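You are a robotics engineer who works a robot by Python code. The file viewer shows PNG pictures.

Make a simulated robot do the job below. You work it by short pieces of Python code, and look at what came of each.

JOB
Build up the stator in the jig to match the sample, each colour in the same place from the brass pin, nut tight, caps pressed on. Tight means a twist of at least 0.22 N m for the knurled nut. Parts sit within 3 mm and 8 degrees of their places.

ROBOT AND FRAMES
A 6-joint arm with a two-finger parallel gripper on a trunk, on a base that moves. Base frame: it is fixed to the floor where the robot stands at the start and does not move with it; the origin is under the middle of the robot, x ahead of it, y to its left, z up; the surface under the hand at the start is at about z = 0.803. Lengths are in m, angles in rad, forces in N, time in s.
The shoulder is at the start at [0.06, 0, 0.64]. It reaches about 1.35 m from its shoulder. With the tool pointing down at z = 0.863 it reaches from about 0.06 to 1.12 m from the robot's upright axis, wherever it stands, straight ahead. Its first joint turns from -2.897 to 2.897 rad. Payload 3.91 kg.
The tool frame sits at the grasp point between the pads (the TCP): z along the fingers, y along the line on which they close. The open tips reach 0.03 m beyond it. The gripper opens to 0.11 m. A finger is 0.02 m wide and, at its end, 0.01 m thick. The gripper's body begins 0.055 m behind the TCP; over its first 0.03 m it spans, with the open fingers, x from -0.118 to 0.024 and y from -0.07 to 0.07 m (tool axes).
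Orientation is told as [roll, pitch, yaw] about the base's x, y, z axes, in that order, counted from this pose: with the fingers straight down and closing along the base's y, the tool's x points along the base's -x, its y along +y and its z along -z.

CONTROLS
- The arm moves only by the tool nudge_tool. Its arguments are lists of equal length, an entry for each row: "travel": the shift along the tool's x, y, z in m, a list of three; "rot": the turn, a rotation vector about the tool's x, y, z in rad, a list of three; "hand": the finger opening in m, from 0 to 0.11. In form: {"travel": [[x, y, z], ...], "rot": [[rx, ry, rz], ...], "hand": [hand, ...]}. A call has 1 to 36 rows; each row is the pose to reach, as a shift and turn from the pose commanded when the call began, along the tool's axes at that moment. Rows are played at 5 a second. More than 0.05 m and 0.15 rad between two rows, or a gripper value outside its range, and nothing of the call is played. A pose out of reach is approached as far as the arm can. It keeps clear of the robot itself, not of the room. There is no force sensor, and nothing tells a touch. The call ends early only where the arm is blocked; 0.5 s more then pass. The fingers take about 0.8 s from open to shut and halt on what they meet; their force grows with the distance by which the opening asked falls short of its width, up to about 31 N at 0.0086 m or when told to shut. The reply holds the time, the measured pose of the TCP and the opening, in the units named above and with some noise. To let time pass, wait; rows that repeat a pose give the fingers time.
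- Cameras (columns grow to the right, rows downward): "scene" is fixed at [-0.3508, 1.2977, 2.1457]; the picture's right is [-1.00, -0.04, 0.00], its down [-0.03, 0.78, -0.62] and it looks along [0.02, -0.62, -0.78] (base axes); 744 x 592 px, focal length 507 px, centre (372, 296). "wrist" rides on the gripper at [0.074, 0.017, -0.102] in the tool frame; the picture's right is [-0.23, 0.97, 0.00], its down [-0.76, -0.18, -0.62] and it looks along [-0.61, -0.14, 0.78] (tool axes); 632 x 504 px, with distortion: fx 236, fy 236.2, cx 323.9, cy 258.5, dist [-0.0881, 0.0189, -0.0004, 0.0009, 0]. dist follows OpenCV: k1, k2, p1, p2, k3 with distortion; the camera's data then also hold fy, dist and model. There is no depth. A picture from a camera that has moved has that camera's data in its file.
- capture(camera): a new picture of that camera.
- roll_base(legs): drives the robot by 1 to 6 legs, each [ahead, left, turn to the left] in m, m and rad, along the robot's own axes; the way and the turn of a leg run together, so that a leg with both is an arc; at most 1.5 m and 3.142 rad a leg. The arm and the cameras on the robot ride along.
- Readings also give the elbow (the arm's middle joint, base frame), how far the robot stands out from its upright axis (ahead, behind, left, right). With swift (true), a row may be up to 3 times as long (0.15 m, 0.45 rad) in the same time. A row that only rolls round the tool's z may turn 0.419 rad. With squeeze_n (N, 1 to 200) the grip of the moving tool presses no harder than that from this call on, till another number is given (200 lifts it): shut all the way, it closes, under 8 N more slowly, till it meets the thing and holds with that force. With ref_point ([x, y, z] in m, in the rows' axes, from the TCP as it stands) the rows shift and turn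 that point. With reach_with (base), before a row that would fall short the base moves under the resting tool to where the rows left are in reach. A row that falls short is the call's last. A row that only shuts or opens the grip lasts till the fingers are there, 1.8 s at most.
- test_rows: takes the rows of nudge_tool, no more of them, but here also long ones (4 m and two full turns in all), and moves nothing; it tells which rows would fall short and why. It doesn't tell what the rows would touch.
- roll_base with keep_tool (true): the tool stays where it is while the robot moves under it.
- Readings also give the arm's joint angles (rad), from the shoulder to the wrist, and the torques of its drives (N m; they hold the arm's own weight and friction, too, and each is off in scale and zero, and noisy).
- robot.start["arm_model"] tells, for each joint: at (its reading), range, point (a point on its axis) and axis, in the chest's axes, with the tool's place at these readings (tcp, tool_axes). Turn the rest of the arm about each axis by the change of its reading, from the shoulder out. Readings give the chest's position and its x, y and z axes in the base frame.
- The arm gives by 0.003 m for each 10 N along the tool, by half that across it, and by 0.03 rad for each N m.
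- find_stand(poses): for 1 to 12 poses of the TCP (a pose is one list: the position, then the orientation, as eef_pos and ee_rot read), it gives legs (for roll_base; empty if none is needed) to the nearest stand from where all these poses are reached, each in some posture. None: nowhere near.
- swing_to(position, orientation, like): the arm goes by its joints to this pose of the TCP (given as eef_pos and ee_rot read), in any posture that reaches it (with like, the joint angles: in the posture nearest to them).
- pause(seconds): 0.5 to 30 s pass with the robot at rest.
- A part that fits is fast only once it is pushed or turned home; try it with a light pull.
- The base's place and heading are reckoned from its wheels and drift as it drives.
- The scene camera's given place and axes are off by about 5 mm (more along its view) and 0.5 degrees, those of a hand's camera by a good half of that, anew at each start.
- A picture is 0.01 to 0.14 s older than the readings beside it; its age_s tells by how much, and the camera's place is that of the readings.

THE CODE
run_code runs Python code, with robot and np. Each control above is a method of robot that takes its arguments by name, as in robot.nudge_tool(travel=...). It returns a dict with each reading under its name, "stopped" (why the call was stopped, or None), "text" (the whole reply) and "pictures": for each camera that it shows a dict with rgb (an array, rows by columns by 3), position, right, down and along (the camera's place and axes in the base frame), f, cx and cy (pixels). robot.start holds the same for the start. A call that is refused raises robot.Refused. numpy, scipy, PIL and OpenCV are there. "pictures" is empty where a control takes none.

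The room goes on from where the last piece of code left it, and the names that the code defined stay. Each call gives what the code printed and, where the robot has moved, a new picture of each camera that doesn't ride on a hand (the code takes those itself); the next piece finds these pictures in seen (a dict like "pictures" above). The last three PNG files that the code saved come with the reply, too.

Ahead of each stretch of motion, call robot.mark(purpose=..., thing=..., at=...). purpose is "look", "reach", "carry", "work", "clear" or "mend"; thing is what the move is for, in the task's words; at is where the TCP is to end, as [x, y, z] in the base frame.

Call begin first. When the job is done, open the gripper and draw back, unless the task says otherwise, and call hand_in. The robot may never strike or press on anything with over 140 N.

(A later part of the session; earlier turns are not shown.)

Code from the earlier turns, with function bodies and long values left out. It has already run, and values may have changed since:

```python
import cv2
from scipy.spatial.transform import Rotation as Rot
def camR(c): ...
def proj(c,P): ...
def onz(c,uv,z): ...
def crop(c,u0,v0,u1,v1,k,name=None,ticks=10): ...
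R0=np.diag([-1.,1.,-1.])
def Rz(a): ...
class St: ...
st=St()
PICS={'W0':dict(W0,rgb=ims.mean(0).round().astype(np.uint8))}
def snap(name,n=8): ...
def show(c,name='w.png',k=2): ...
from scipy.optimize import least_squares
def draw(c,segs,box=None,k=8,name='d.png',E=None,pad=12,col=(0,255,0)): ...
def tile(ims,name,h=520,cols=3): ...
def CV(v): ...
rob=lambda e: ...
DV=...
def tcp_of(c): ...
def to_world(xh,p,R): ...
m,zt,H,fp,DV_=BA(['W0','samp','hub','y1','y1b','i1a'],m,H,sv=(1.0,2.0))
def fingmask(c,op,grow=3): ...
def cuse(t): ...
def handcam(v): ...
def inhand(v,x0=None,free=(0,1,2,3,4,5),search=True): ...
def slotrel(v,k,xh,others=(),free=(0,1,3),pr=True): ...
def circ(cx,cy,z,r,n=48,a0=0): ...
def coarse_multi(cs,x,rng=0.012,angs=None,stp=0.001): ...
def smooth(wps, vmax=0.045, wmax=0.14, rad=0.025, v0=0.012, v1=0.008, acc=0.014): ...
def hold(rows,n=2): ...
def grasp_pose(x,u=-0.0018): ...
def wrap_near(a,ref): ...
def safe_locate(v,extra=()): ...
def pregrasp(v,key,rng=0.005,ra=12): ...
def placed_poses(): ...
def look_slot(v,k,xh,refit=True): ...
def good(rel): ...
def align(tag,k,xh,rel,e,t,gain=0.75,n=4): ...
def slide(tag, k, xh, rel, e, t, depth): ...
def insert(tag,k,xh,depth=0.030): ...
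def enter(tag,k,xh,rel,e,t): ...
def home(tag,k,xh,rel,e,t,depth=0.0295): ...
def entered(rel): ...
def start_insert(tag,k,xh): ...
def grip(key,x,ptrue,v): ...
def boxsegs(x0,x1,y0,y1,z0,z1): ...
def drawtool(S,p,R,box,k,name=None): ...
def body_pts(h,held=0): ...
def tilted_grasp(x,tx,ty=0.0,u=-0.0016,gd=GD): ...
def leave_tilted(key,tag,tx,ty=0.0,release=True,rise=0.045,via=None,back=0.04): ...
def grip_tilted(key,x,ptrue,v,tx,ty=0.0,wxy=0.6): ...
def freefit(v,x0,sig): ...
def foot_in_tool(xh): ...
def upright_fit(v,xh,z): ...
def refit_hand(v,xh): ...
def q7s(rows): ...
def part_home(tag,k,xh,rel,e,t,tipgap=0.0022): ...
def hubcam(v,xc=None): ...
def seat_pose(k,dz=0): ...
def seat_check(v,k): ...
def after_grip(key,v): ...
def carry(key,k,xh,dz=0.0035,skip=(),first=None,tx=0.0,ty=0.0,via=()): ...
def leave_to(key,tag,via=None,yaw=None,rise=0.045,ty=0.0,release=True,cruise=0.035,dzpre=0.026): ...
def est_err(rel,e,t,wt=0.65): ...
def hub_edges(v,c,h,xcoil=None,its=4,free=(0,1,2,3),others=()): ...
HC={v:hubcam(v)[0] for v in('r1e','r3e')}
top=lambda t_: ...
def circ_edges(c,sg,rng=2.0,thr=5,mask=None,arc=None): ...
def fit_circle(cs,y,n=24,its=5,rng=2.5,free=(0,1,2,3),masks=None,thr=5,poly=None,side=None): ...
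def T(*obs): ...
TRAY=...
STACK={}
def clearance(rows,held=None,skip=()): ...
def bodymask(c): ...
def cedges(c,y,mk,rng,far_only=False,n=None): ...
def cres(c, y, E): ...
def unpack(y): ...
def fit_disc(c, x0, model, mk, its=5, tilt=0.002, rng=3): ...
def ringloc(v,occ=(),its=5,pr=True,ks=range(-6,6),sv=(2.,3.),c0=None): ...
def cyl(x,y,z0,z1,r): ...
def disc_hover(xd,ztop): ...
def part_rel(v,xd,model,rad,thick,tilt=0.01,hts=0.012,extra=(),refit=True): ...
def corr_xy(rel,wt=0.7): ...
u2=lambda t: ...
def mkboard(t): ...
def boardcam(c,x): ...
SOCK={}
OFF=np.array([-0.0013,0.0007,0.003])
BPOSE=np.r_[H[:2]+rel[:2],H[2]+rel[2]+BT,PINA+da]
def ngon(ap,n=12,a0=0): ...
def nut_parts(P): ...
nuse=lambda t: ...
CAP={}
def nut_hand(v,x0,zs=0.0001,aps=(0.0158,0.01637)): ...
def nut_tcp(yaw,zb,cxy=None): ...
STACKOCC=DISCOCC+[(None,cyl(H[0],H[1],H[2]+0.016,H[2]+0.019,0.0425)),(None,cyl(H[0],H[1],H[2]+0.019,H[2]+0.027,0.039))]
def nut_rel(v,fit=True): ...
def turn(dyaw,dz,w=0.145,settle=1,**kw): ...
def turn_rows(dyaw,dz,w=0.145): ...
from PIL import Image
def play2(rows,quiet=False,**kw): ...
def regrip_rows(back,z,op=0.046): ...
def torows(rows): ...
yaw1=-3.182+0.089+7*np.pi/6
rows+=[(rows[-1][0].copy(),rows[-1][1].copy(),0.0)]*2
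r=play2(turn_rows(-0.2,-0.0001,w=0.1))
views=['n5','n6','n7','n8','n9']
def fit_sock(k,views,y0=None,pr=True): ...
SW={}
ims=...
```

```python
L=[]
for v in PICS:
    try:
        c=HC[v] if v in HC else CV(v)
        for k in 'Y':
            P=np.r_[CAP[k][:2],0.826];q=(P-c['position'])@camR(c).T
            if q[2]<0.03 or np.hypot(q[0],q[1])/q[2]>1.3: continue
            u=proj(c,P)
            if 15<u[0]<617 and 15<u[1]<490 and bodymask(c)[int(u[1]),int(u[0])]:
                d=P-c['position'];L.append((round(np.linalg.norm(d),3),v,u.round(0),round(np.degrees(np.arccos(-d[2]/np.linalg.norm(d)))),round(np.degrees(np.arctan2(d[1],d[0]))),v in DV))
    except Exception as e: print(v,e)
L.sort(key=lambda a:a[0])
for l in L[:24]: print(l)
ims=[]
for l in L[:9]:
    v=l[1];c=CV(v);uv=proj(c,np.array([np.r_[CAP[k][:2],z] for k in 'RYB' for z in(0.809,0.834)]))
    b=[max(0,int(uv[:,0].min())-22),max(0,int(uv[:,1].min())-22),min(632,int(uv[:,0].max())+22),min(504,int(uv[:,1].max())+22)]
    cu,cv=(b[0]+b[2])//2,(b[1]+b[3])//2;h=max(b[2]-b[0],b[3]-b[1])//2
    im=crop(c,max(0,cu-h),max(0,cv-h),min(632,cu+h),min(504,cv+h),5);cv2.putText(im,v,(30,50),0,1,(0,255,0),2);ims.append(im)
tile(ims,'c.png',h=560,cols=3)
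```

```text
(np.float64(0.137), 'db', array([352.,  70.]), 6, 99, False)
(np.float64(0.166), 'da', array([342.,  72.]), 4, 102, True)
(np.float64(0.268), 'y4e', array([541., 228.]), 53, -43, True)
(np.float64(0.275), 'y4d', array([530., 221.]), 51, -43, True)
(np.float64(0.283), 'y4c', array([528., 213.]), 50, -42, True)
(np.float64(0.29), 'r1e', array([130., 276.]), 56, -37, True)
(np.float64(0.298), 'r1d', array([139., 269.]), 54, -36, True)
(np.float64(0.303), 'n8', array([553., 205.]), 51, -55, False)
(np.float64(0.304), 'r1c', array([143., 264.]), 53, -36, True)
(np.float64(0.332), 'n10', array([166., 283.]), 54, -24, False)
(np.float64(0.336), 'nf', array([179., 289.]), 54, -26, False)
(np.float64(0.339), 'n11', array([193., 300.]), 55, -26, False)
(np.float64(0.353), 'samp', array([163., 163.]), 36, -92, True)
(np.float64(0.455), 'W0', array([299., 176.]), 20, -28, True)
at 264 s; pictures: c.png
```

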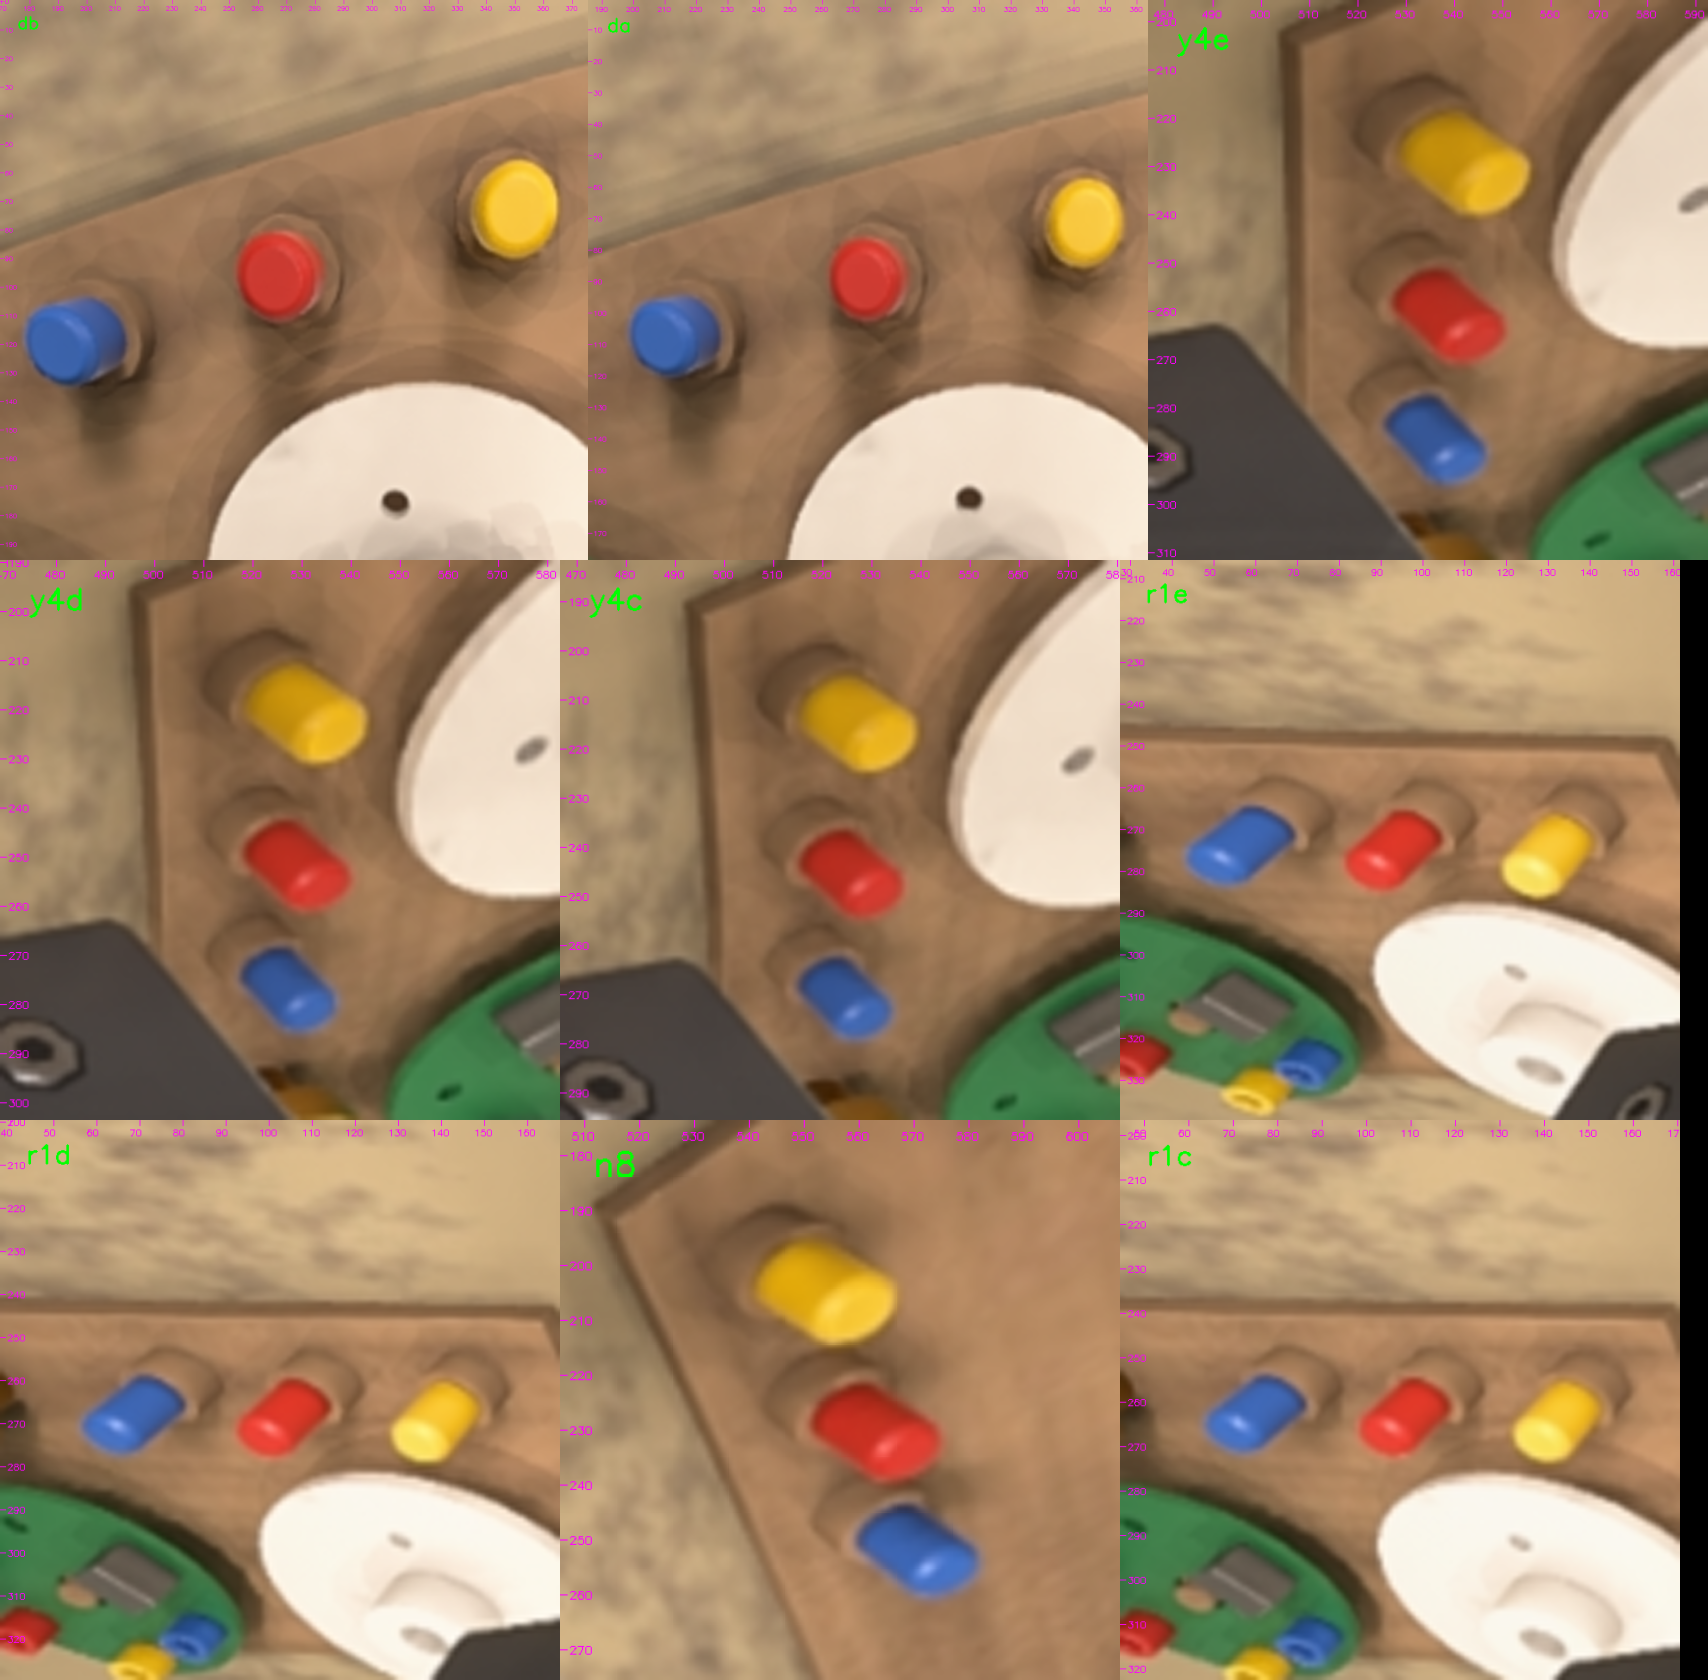

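```python
from scipy.spatial import ConvexHull
from scipy.ndimage import map_coordinates,gaussian_filter
CW={'R':np.array([1,-1.35,0]),'Y':np.array([0,1,-1.39]),'B':np.array([-0.6,0,1])}
_a=np.arange(40)*2*np.pi/40
def cap_pts(y,r,h,rr=0.0015,tilt=(0,0),extra=()):
    prof=[(r-0.0003,-h),(r,-h+0.0003),(r,-rr),(r-0.29*rr,-0.29*rr),(r-rr,0)]+list(extra)
    P=np.concatenate([np.c_[a*np.cos(_a),a*np.sin(_a),np.full(40,z)] for a,z in prof])
    return P@Rot.from_rotvec([tilt[0],tilt[1],0]).as_matrix().T+np.array(y[:3])
def hull(c,P):
    uv=proj(c,P);h=ConvexHull(uv);return uv[h.vertices],h.equations
def hres(c,P,E):
    if len(E)==0: return np.zeros(0)
    eq=hull(c,P)[1];return (E@eq[:,:2].T+eq[:,2]).max(1)
def hedges(c,P,k,rng=2.,mk=None,thr=12,step=1.0):
    V,eq=hull(c,P);V=np.vstack([V,V[:1]]);s=np.r_[0,np.cumsum(np.linalg.norm(np.diff(V,axis=0),axis=1))];t=np.arange(0,s[-1],step)
    Q=np.c_[np.interp(t,s,V[:,0]),np.interp(t,s,V[:,1])];N=eq[(Q@eq[:,:2].T+eq[:,2]).argmax(1),:2]
    img=c.get('rgbf',c['rgb']).astype(np.float32)@CW[k];o=np.arange(-rng-1,rng+1.01,0.2);out=[]
    for q,n in zip(Q,N):
        S=q+o[:,None]*n
        if mk is not None and not all(mk[int(np.clip(round(b),0,503)),int(np.clip(round(a),0,631))] for a,b in(q-n,q,q+n)): continue
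        pr=map_coordinates(img,[S[:,1],S[:,0]],order=3,prefilter=False);g=-np.gradient(pr,o);i=5+g[5:-5].argmax()
        if g[i]<thr or i in(5,len(o)-6): continue
        d=0.5*(g[i-1]-g[i+1])/(g[i-1]-2*g[i]+g[i+1]);out.append(q+(o[i]+0.2*d)*n)
    return np.array(out).reshape(-1,2)
def hdraw(c,P,E=None,k=9,pad=10,more=()):
    V=hull(c,P)[0];cu,cv=V.mean(0).round().astype(int);h=int(np.ptp(V,axis=0).max()/2)+pad;b=[max(0,cu-h),max(0,cv-h),min(632,cu+h),min(504,cv+h)]
    im=crop(c,*b,k);f=lambda u:(((u-np.array(b[:2]))+0.5)*k*16-8).round().astype(np.int32)
    cv2.polylines(im,[f(V)],True,(0,255,0),1,cv2.LINE_AA,4)
    for M in more: cv2.polylines(im,[f(proj(c,M))],True,(0,255,255),1,cv2.LINE_AA,4)
    if E is not None:
        for e in E: cv2.circle(im,tuple(f(e).tolist()),24,(255,0,255),-1,cv2.LINE_AA,4)
    return im
vs=['da','y4e','y4c','r1e','r1c','samp'];cams={v:(HC[v] if v in HC else CV(v)) for v in vs}
X=np.r_[np.concatenate([np.r_[CAP[k][:2]] for k in 'RYB']),0.834,0.0068,0.016,np.zeros(2*len(vs))]
def mod(X,k): i='RYB'.index(k);return cap_pts([X[2*i],X[2*i+1],X[6]],X[7],X[8])
for it in range(5):
    Es={(v,k):hedges(cams[v],mod(X,k),k,3 if it<3 else 1.5) for v in vs for k in 'RYB'}
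    sc=np.r_[np.full(9,1e-3),np.ones(2*len(vs))]
    def f(d):
        Z=X+d*sc;return np.concatenate([rob(hres(cams[v],mod(Z,k),E-Z[9+2*vs.index(v):11+2*vs.index(v)])/0.3) for (v,k),E in Es.items()]+[Z[9:]/0.1])
    s=least_squares(f,np.zeros(len(X)));X=X+s.x*sc
print(X.round(4))
tile([hdraw(cams[v],mod(X,k),Es[v,k]) for k in 'RYB' for v in vs],'c.png',h=310,cols=6)
```

```text
[ 0.6324 -0.2967  0.6236 -0.2577  0.641  -0.3355  0.835   0.006   0.0154
  0.2172  0.1026  0.4628  0.5575 -0.6516  0.7166  0.3273 -0.1286  0.2901
 -0.0459  0.147   0.0975]
at 264 s; pictures: c.png
```

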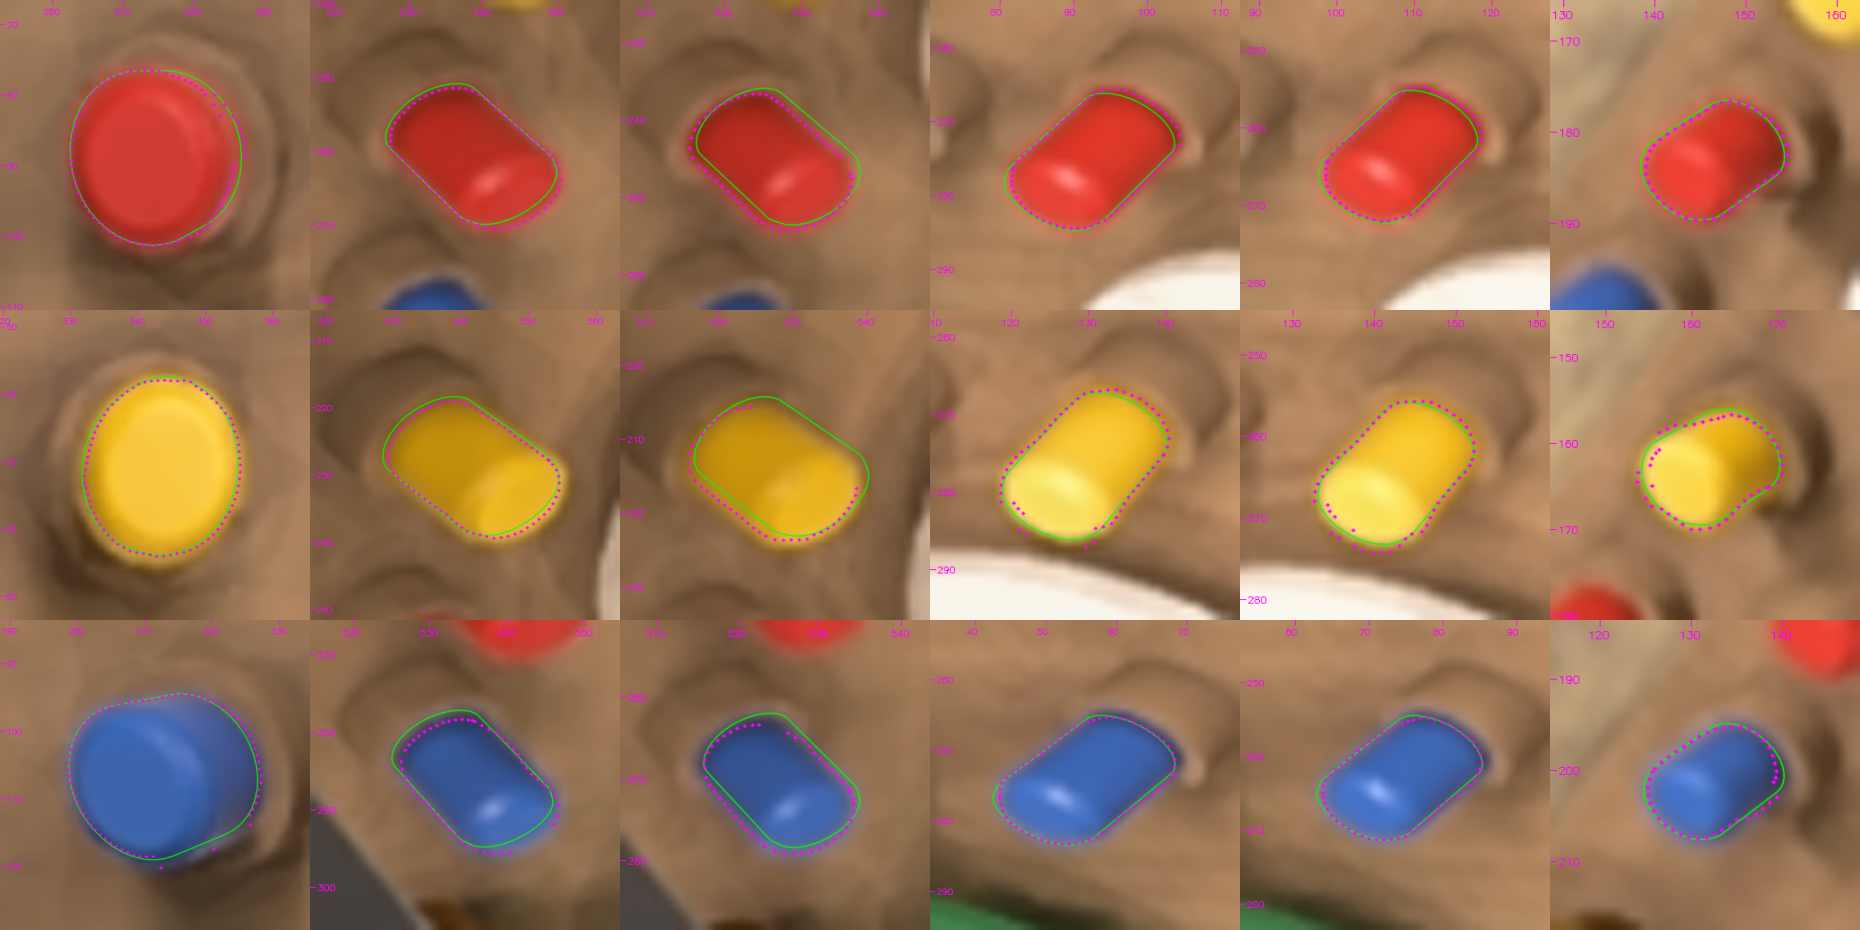

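```python
c=CV('samp');SC=np.array([0.6908,-0.0628]);zb=0.9059
ims=[];SAMPCAP={}
for k,uv in dict(B=(333,121),Y=(373.5,140),R=(374,182)).items():
    y=onz(c,np.array(uv,float),zb+0.023)
    def md(y): return np.vstack([cap_pts(y,0.0062,0.015),cap_pts([y[0],y[1],zb+0.0075],0.0068,0.0075,0.0005)])
    for it in range(5):
        E=hedges(c,md(y),k,2.5 if it<3 else 1.5)
        s=least_squares(lambda d:rob(hres(c,md(y+d*1e-3),E)/0.3),np.zeros(3));y=y+s.x*1e-3
    SAMPCAP[k]=y;print(k,y.round(4),'above board',round((y[2]-zb)*1e3,1),'r',round(np.linalg.norm(y[:2]-SC)*1e3,1),'ang',np.degrees(np.arctan2(*(y[:2]-SC)[::-1])).round(1))
    ims.append(hdraw(c,md(y),E,k=14))
L=[]
for v in PICS:
    c=HC[v] if v in HC else CV(v);P=np.r_[SC,0.92];q=(P-c['position'])@camR(c).T
    if q[2]<0.03 or np.hypot(q[0],q[1])/q[2]>1.5: continue
    u=proj(c,P)
    if 15<u[0]<617 and 15<u[1]<490 and bodymask(c)[int(u[1]),int(u[0])]:
        d=P-c['position'];L.append((round(np.linalg.norm(d),3),v,u.round(0),round(np.degrees(np.arccos(-d[2]/np.linalg.norm(d)))),v in DV or v in HC))
L.sort(key=lambda a:a[0]);print(L)
for l in L[1:4]:
    v=l[1];c=HC[v] if v in HC else CV(v);u=l[2].astype(int);b=[max(0,u[0]-50),max(0,u[1]-50),min(632,u[0]+50),min(504,u[1]+50)]
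    im=crop(c,*b,6)
    for k in 'RYB': cv2.polylines(im,[(((hull(c,md(SAMPCAP[k]))[0]-b[:2])+0.5)*6*16-8).round().astype(np.int32)],True,(0,255,0),1,cv2.LINE_AA,4)
    ims.append(im)
tile(ims,'c.png',h=600,cols=3)
```

```text
B [ 0.6607 -0.0532  0.924 ] above board 18.1 r 31.6 ang 162.4
Y [ 0.684  -0.031   0.9299] above board 24.0 r 32.5 ang 102.1
R [ 0.7146 -0.0411  0.9277] above board 21.8 r 32.2 ang 42.4
[(np.float64(0.201), 'samp', array([338., 164.]), 17, True), (np.float64(0.264), 'b4e', array([602., 333.]), 74, True), (np.float64(0.267), 'b4d', array([586., 320.]), 72, True), (np.float64(0.27), 'b4c2', array([577., 314.]), 71, True), (np.float64(0.277), 'b4c0', array([562., 297.]), 70, False), (np.float64(0.277), 'b4c', array([562., 297.]), 70, True)]
at 264 s; pictures: c.png
```

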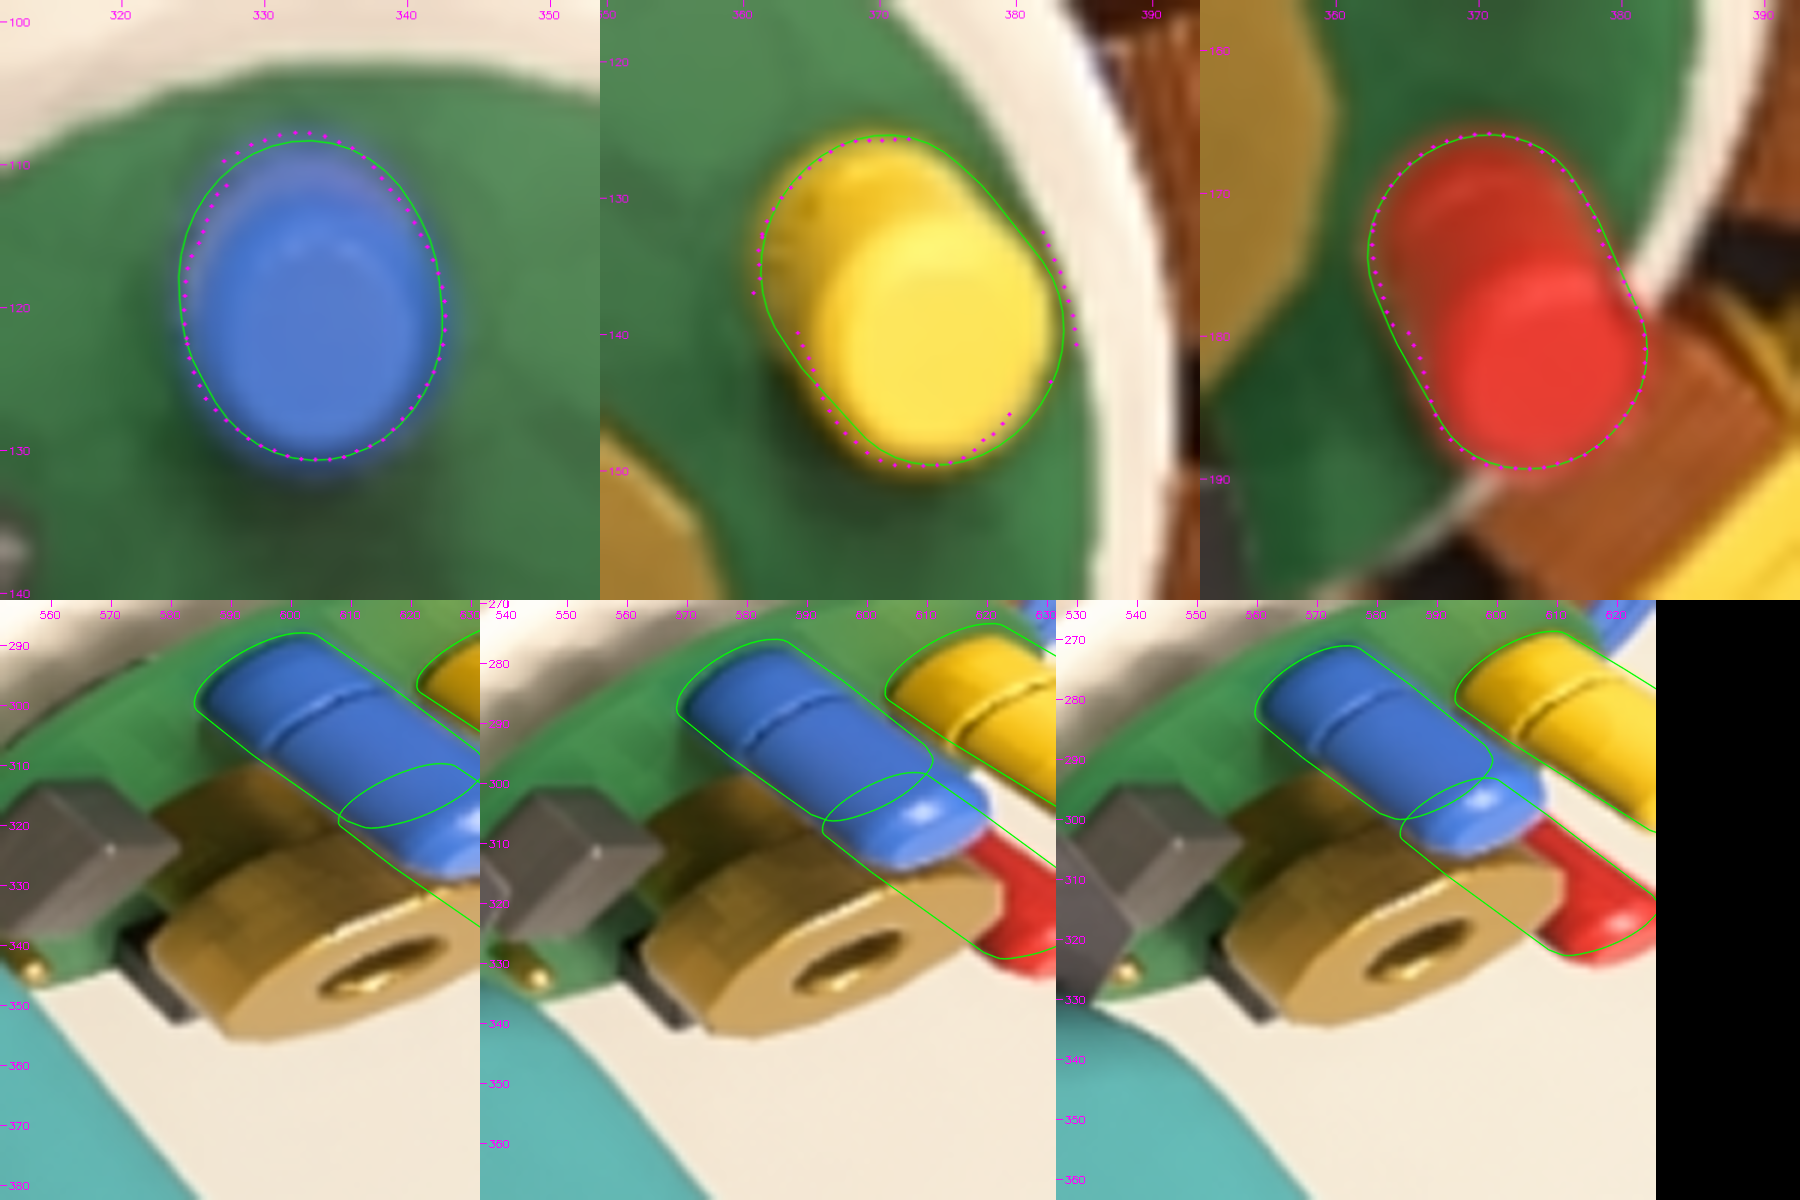

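```python
CW2=dict(CW);CW2['Y']=np.array([1,0.3,-1.6]);CW2['R']=np.array([1,-1.,0]);CW2['B']=np.array([-0.3,-0.7,1])
def hedges2(c,P,k,rng,mk,thr=8):
    global CW
    old=CW;CW=CW2
    try: return hedges(c,P,k,rng,mk,thr)
    finally: CW=old
def nutmask(c,mk=None):
    mk=bodymask(c) if mk is None else mk
    cv2.fillConvexPoly(mk,cv2.convexHull(proj(c,np.vstack([cyl(H[0],H[1],0.885,0.8965,0.0182),cyl(H[0],H[1],0.872,0.886,0.012)])).round().astype(np.int32)),0);return mk
def sock_xy(b,k,rad): a=b[2]+np.radians(60)*('RYB'.index(k)-1);return b[:2]+rad*np.array([np.cos(a),np.sin(a)])
vs=['n5','n6','n7','n8']
X=np.r_[H[0],H[1],np.radians(13.5),0.0316,0.8808,0.0069,0.008]
def smod(X,k): return cap_pts(np.r_[sock_xy(X,k,X[3]),X[4]],X[5],X[6],0.0008)
for it in range(4):
    Es={(v,k):hedges2(HC[v],smod(X,k),k,2 if it<2 else 1.2,nutmask(HC[v])) for v in vs for k in 'RYB'}
    sc=np.array([1e-3,1e-3,.02,1e-3,1e-3,1e-3,1e-3])
    s=least_squares(lambda d:np.concatenate([rob(hres(HC[v],smod(X+d*sc,k),E)/0.3) for (v,k),E in Es.items()]),np.zeros(7));X=X+s.x*sc
print(X.round(5),((X[:2]-H[:2])*1e3).round(2),np.degrees(X[2]),np.median(abs(s.fun)));SX=X.copy()
def board_fit(v,X0,ks='RYB',mk=None,sp=0.0004):
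    X=X0.copy();c=HC[v];mk=nutmask(c) if mk is None else mk
    for it in range(4):
        Es={k:hedges2(c,smod(X,k),k,2 if it<2 else 1.2,mk) for k in ks};sc=np.array([1e-3,1e-3,.02])
        ff=lambda d:np.r_[X[:3]+d*sc,X[3:]]
        s=least_squares(lambda d:np.concatenate([0.4*rob(hres(c,smod(ff(d),k),E)/0.3) for k,E in Es.items()]+[(ff(d)-X0)[:2]/sp,(ff(d)-X0)[2:3]/0.05]),np.zeros(3));X=ff(s.x)
    print(v,'board centre-H',((X[:2]-H[:2])*1e3).round(2),'angle',np.degrees(X[2]).round(2),{k:len(E) for k,E in Es.items()});return X,Es
ims=[hdraw(HC[v],smod(X,k),Es[v,k]) for v in vs for k in 'RYB']
for v in ['n5','n6','n7','n8','n9','n10','n11']:
    Xb,Eb=board_fit(v,SX)
    if v in('n9','n11'): ims+=[hdraw(HC[v],smod(Xb,k),Eb[k]) for k in 'RYB']
tile(ims,'c.png',h=310,cols=6)
CAPX={'R':np.array([0.6324,-0.2967,0.835]),'Y':np.array([0.6236,-0.2577,0.835]),'B':np.array([0.641,-0.3355,0.835])}
STACK['board']=(H[0],H[1],0.042,0.8812);STACK['nut']=(H[0],H[1],0.017,0.8955)
rows=[(st.p.copy(),st.o.copy(),0.046)]
_p,_o,_h=st.p,st.o,st.h;st.h=0.046
rows+=smooth([(st.p+[0,0,0.045],st.o[0],0.046),(np.r_[CAPX['Y'][:2]-OFF[:2],0.94],0.22,0.03),(np.r_[CAPX['Y'][:2]-OFF[:2],0.872],0.22,0.028)]);st.h=_h
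print(len(rows),clearance(rows,skip=('stud',)))
```

```text
[ 0.44797 -0.12373  0.2271   0.03184  0.88248  0.00676  0.00864] [-0.75  0.29] 13.012106461104226 0.6677416047546433
n5 board centre-H [-0.73  0.31] angle 12.98 {'R': 79, 'Y': 80, 'B': 54}
n6 board centre-H [-0.73  0.23] angle 13.15 {'R': 80, 'Y': 45, 'B': 10}
n7 board centre-H [-0.71  0.32] angle 12.91 {'R': 59, 'Y': 81, 'B': 56}
n8 board centre-H [-1.    0.42] angle 12.51 {'R': 0, 'Y': 69, 'B': 73}
n9 board centre-H [-0.23 -0.01] angle 12.92 {'R': 80, 'Y': 81, 'B': 36}
n10 board centre-H [-1.19  0.17] angle 12.3 {'R': 0, 'Y': 31, 'B': 0}
n11 board centre-H [-1.32  0.15] angle 12.45 {'R': 0, 'Y': 30, 'B': 0}
11 {'board': (0.0045, 0), 'nut': (0.0081, 1), 'rcap': (0.01, 10), 'ycap': (0.01, 10)}
at 264 s; pictures: c.png
```

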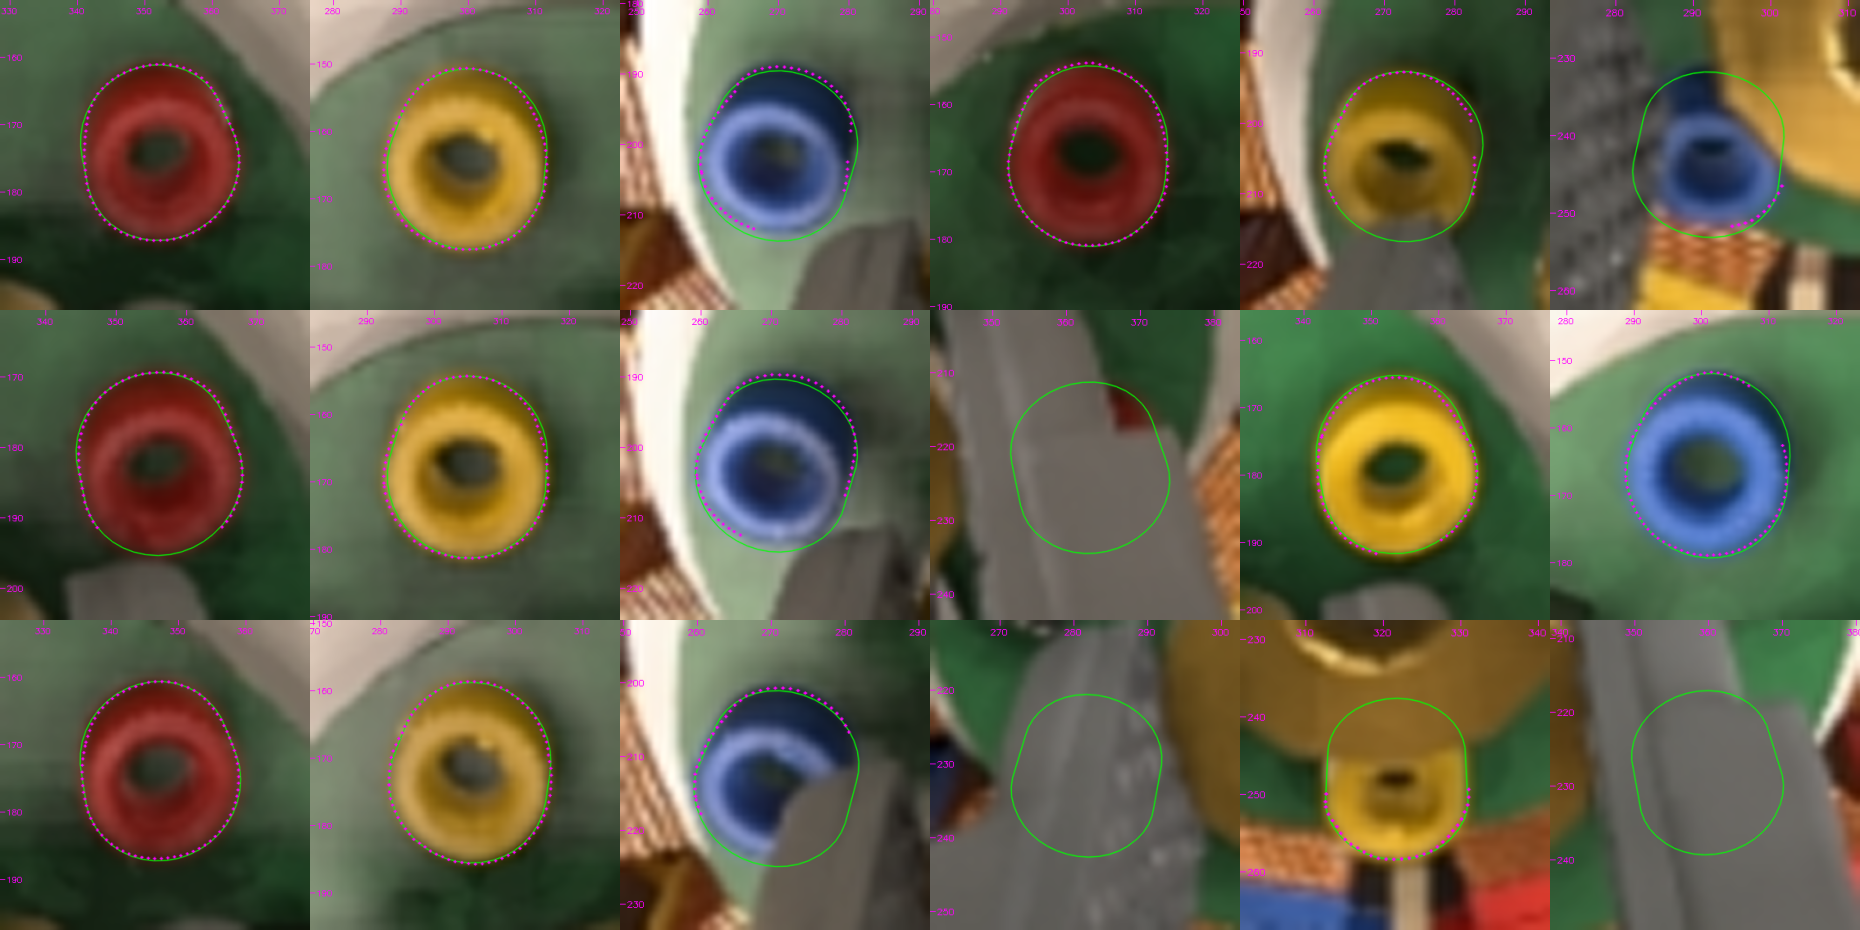

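```python
robot.mark(purpose='clear',thing='knurled nut',at=[0.4487,-0.124,0.96])
r=play2([(st.p.copy(),st.o.copy(),0.046)])
robot.mark(purpose='reach',thing='yellow cap',at=[0.6236,-0.2577,0.853])
rows=smooth([(st.p+[0,0,0.048],st.o[0],0.046),(np.r_[CAPX['Y'][:2]-OFF[:2],0.93],0.22,0.03),(np.r_[CAPX['Y'][:2]-OFF[:2],0.869],0.22,0.028)],v0=0.008,v1=0.006,vmax=0.04)
print(len(rows),clearance(rows,skip=('stud',)))
r=play2(hold(rows,2))
snap('cya',8);safe_locate('cya',['r1a','r1b','na','da'])
show(PICS['cya'],'w.png',2)
print(DV['cya'])
```

```text
t 264.5 cmd [ 0.45   -0.1247  0.9127] [0.372 0.    0.   ] err mm [-0.4  0.5  2.4] rot [0.003 0.002 0.002] open 0.046 q7 -0.684 stopped None [2.86, -5.04, -2.46, -22.13, -0.01, -0.42, 0.16]
11 {'board': (0.0079, 0), 'nut': (0.0081, 0), 'rcap': (0.009, 10), 'ycap': (0.0077, 10)}
t 267.9 cmd [ 0.6249 -0.2584  0.869 ] [0.22 0.   0.  ] err mm [-1.5  0.7  2.7] rot [-0.002  0.002  0.003] open 0.0287 q7 -0.651 stopped None [2.04, -25.8, -2.39, -22.14, -0.13, -0.29, 0.21]
cya n 127 dv [-0.35  1.34  0.13 -0.31  2.44 -1.7 ] +- [0.29 0.2  0.11 0.92 1.66 0.3 ] res 0.12
[-0.35371854  1.34483738  0.13338932 -0.30908368  2.4352598  -1.69576275]
at 268 s; pictures: scene, w.png
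```

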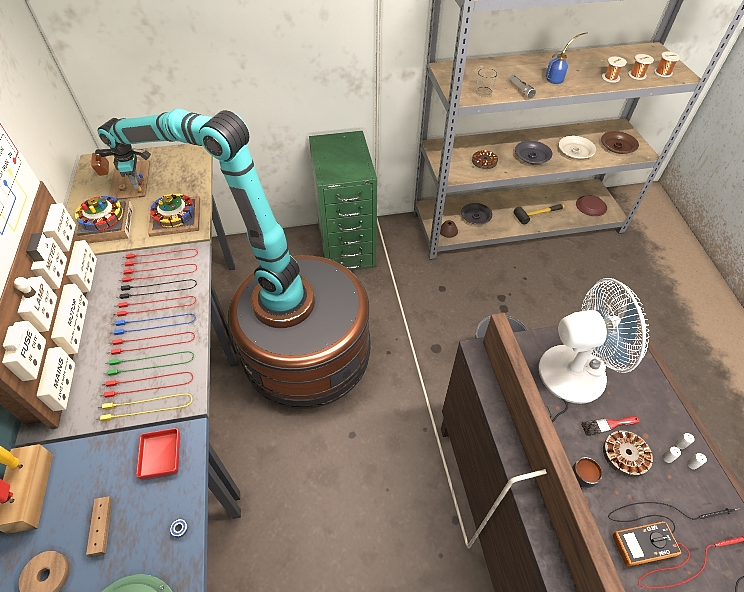

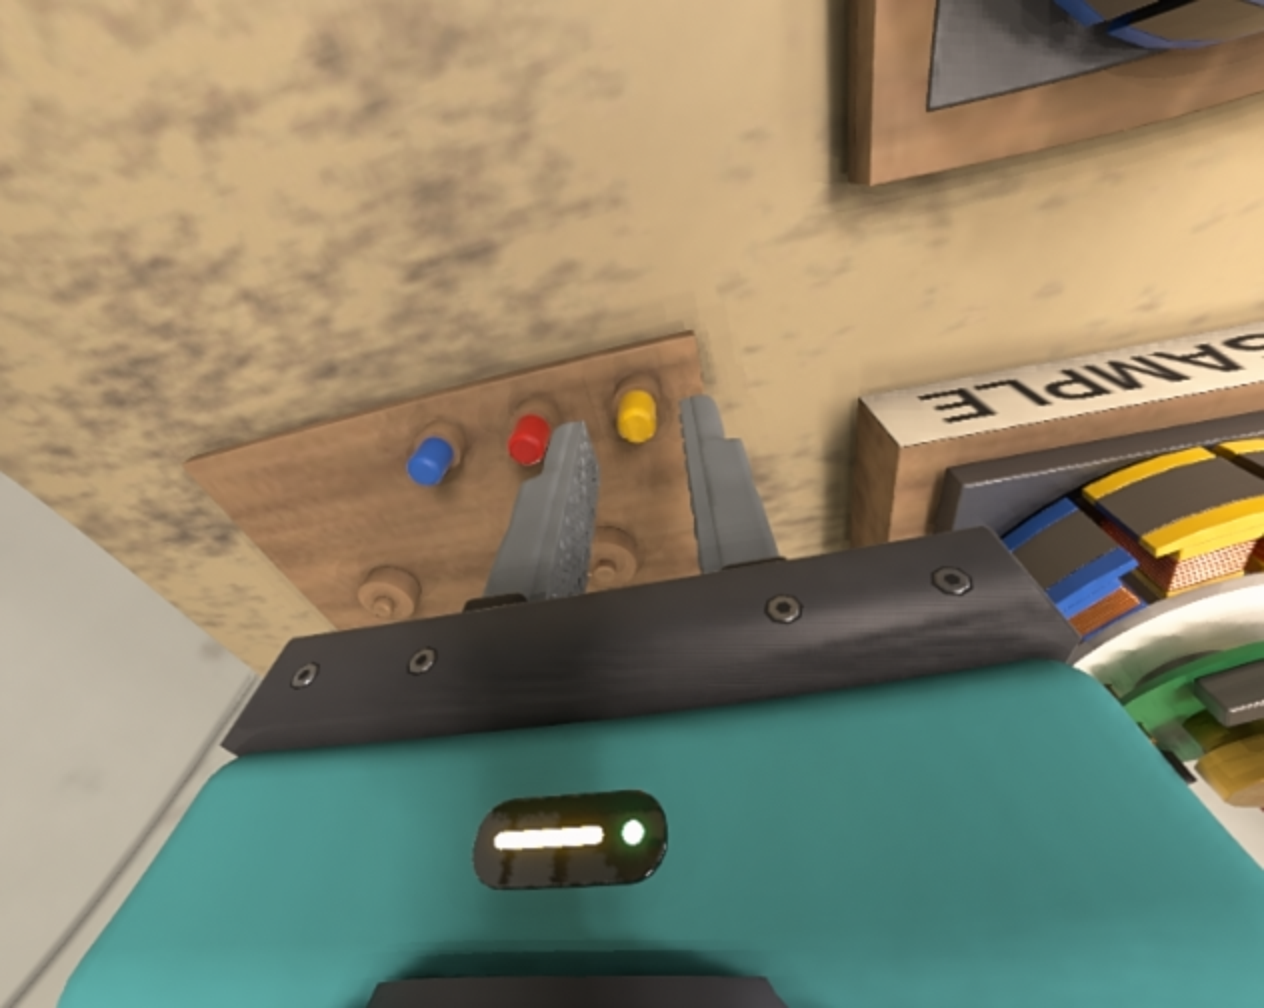

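```python
CR,CH=0.0062,0.0157
def cap_world(c,k,y0,zs=0.0002,mk=None,tilt=False):
    y=np.array(y0,float);mk=bodymask(c) if mk is None else mk;r=CR
    for it in range(5):
        E=hedges(c,cap_pts(y,r,CH),k,3 if it<2 else 1.5,mk)
        s=least_squares(lambda d:np.r_[0.4*rob(hres(c,cap_pts(y+d[:3]*1e-3,r+d[3]*1e-3,CH),E)/0.3),(y[2]+d[2]*1e-3-y0[2])/zs,(r+d[3]*1e-3-CR)/0.0002],np.zeros(4));y=y+s.x[:3]*1e-3;r+=s.x[3]*1e-3
    return y,r,hdraw(c,cap_pts(y,r,CH),E,k=12)
c=CV('cya');p,R=tcp_of(c);print('true-cmd',((p-st.p)*1e3).round(2));ims=[]
for k in 'RYB':
    y,r_,im=cap_world(c,k,CAPX[k]);ims.append(im);print(k,y.round(4),round(r_*1e3,2),'vs map',((y-CAPX[k])*1e3).round(2),'from tcp',((y-p)*1e3).round(2))
tile(ims,'c.png',h=500,cols=3)
```

```text
true-cmd [-1.35  1.26  3.48]
R [ 0.6329 -0.2964  0.835 ] 6.16 vs map [ 0.46  0.27 -0.  ] from tcp [  9.3  -39.29 -37.48]
Y [ 0.624  -0.2577  0.835 ] 5.88 vs map [ 0.36 -0.04 -0.01] from tcp [  0.4   -0.59 -37.49]
B [ 0.6414 -0.3353  0.835 ] 6.15 vs map [ 0.42  0.16 -0.01] from tcp [ 17.86 -78.2  -37.49]
at 268 s; pictures: c.png
```

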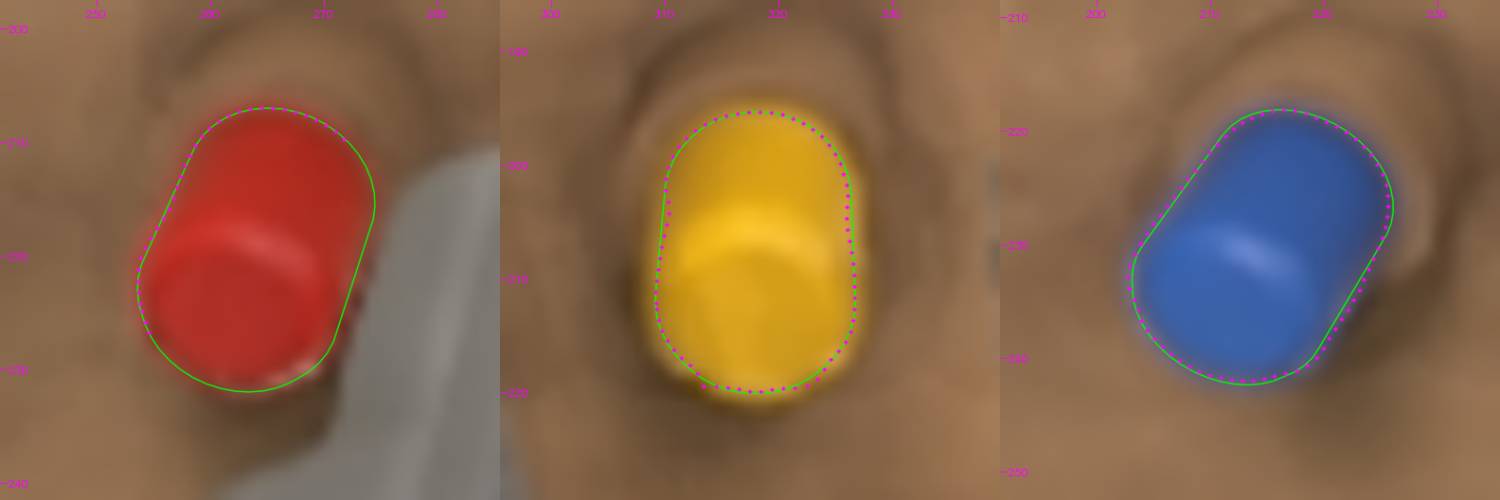

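```python
pg=st.p+[0.0002,-0.0004,-0.0192]
rows=hold(smooth([(pg,0.22,0.024)],v0=0.005,v1=0.003,vmax=0.007),1)
rows+=[(pg,st.o.copy(),0.0)]*2
r=play2(rows)
snap('cyb',8);safe_locate('cyb',['r1a','r1b','na','da','cya'])
c=CV('cyb');p,R=tcp_of(c);print('true-cmd',((p-st.p)*1e3).round(2))
mk=fingmask(c,PICS['cyb']['read']['opening'],3)
y,r_,im=cap_world(c,'Y',CAPX['Y'],mk=mk);print(y.round(4),r_,'in hand',(R0@R.T@(y-p)*1e3).round(2))
tile([im,crop(c,270,170,370,270,8)],'c.png',h=800,cols=2)
```

```text
t 269.6 cmd [ 0.6251 -0.2588  0.8498] [0.22 0.   0.  ] err mm [-1.1 -1.   2. ] rot [0.001 0.003 0.003] open 0.0116 q7 -0.654 stopped None [2.41, -26.11, -2.04, -22.02, -0.16, -0.35, 0.2]
cyb n 154 dv [-0.43  0.52  0.54 -0.79  1.54 -0.79] +- [0.19 0.15 0.08 0.72 1.24 0.3 ] res 0.079
true-cmd [-1.66  0.09  3.91]
[ 0.6241 -0.2583  0.835 ] 0.005910988417378907 in hand [  0.8    0.2  -18.72]
at 270 s; pictures: scene, c.png
```

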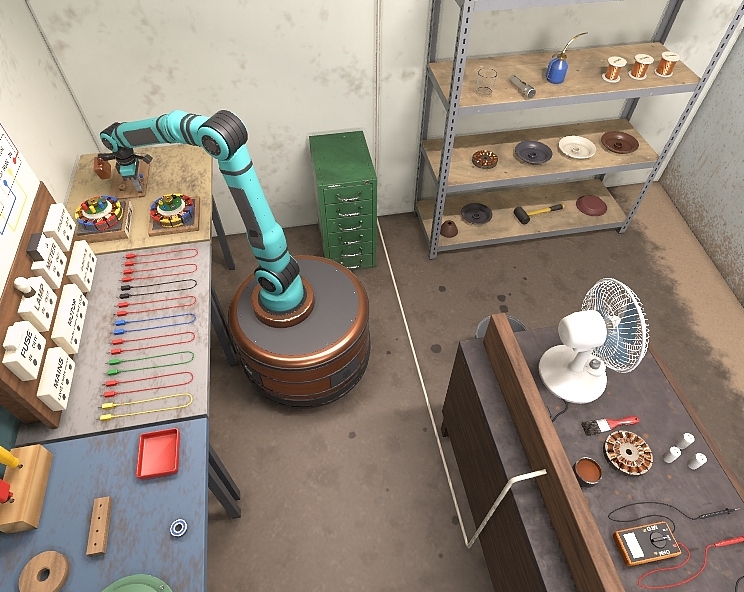

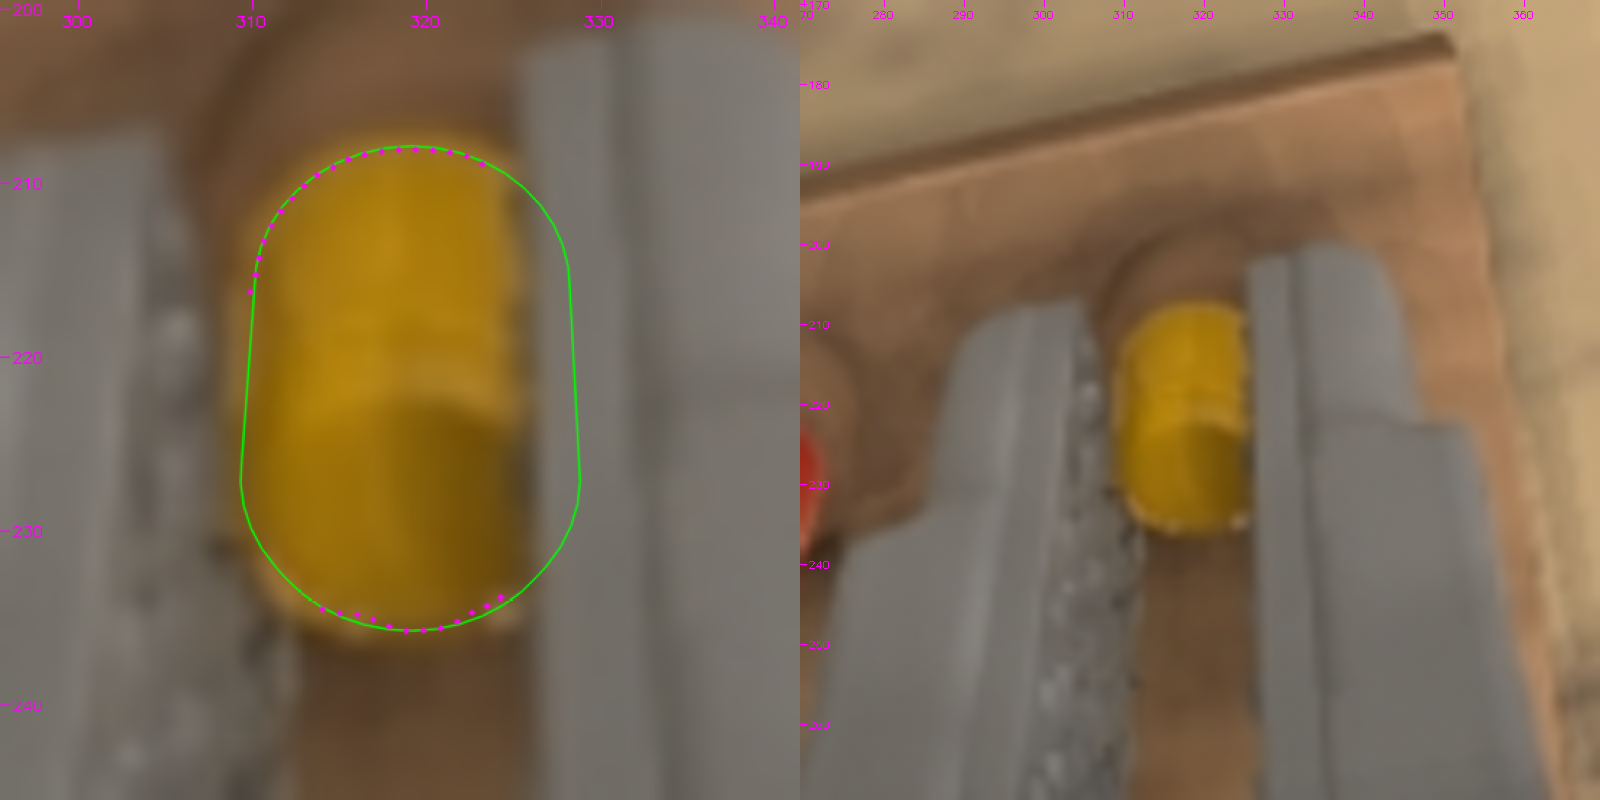

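```python
xc=np.array([0.0008,0.0001,-0.0187])
TRAY.pop('ycap',None)
SB=SX.copy();SB[:2]=H[:2]+[-0.0007,0.0002];SB[2]=np.radians(12.8);SB[4]=0.8812
def cap_tcp(k,yaw,gap):  # gap: cap underside above socket top
    return np.r_[sock_xy(SB,k,SB[3]),SB[4]+gap+CH]-Rz(yaw)@xc-OFF
ph=cap_tcp('Y',0.22,0.0135);print(ph)
rows=smooth([(st.p+[0,0,0.014],0.22,0.0)],v0=0.003,v1=0.012,vmax=0.012)
_s=(st.p,st.o,st.h);st.p=rows[-1][0]
rows+=smooth([(np.r_[st.p[:2],0.925],0.22,0.0),(np.r_[ph[:2],0.957],0.22,0.0),(ph,0.22,0.0)],v0=0.014,v1=0.004,vmax=0.04,rad=0.03);st.p=_s[0]
print(len(rows),clearance(rows,held=(0.0065,0.045,0.012),skip=('stud',)))
robot.mark(purpose='carry',thing='yellow cap',at=(cap_tcp('Y',0.22,0)+OFF).round(4).tolist())
r=play2(hold(rows,2))
snap('cyc',10)
STACKOCC.append((None,cyl(H[0],H[1],0.872,0.897,0.018)))
c,E=ringloc('cyc',STACKOCC);HC['cyc']=c;p,R=tcp_of(c);print('true-cmd',((p-st.p)*1e3).round(2))
tile([crop(c,220,90,420,290,5),crop(c,290,180,350,240,16)],'c.png',h=960,cols=2)
```

```text
[ 0.4796082  -0.11773646  0.9261    ]
12 {'nut': (0.0042, 11), 'board': (0.0029, 11)}
t 272.5 cmd [ 0.4796 -0.1177  0.9261] [0.22 0.   0.  ] err mm [0.4 2.1 0.5] rot [0.001 0.003 0.003] open 0.0116 q7 -0.492 stopped None [2.01, -7.65, -2.3, -22.36, -0.03, -0.46, 0.2]
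cyc ring dv [-0.31  1.18  0.52 -2.14  2.39 -0.85] 1322 0.38
true-cmd [0.16 2.16 3.03]
at 273 s; pictures: scene, c.png
```

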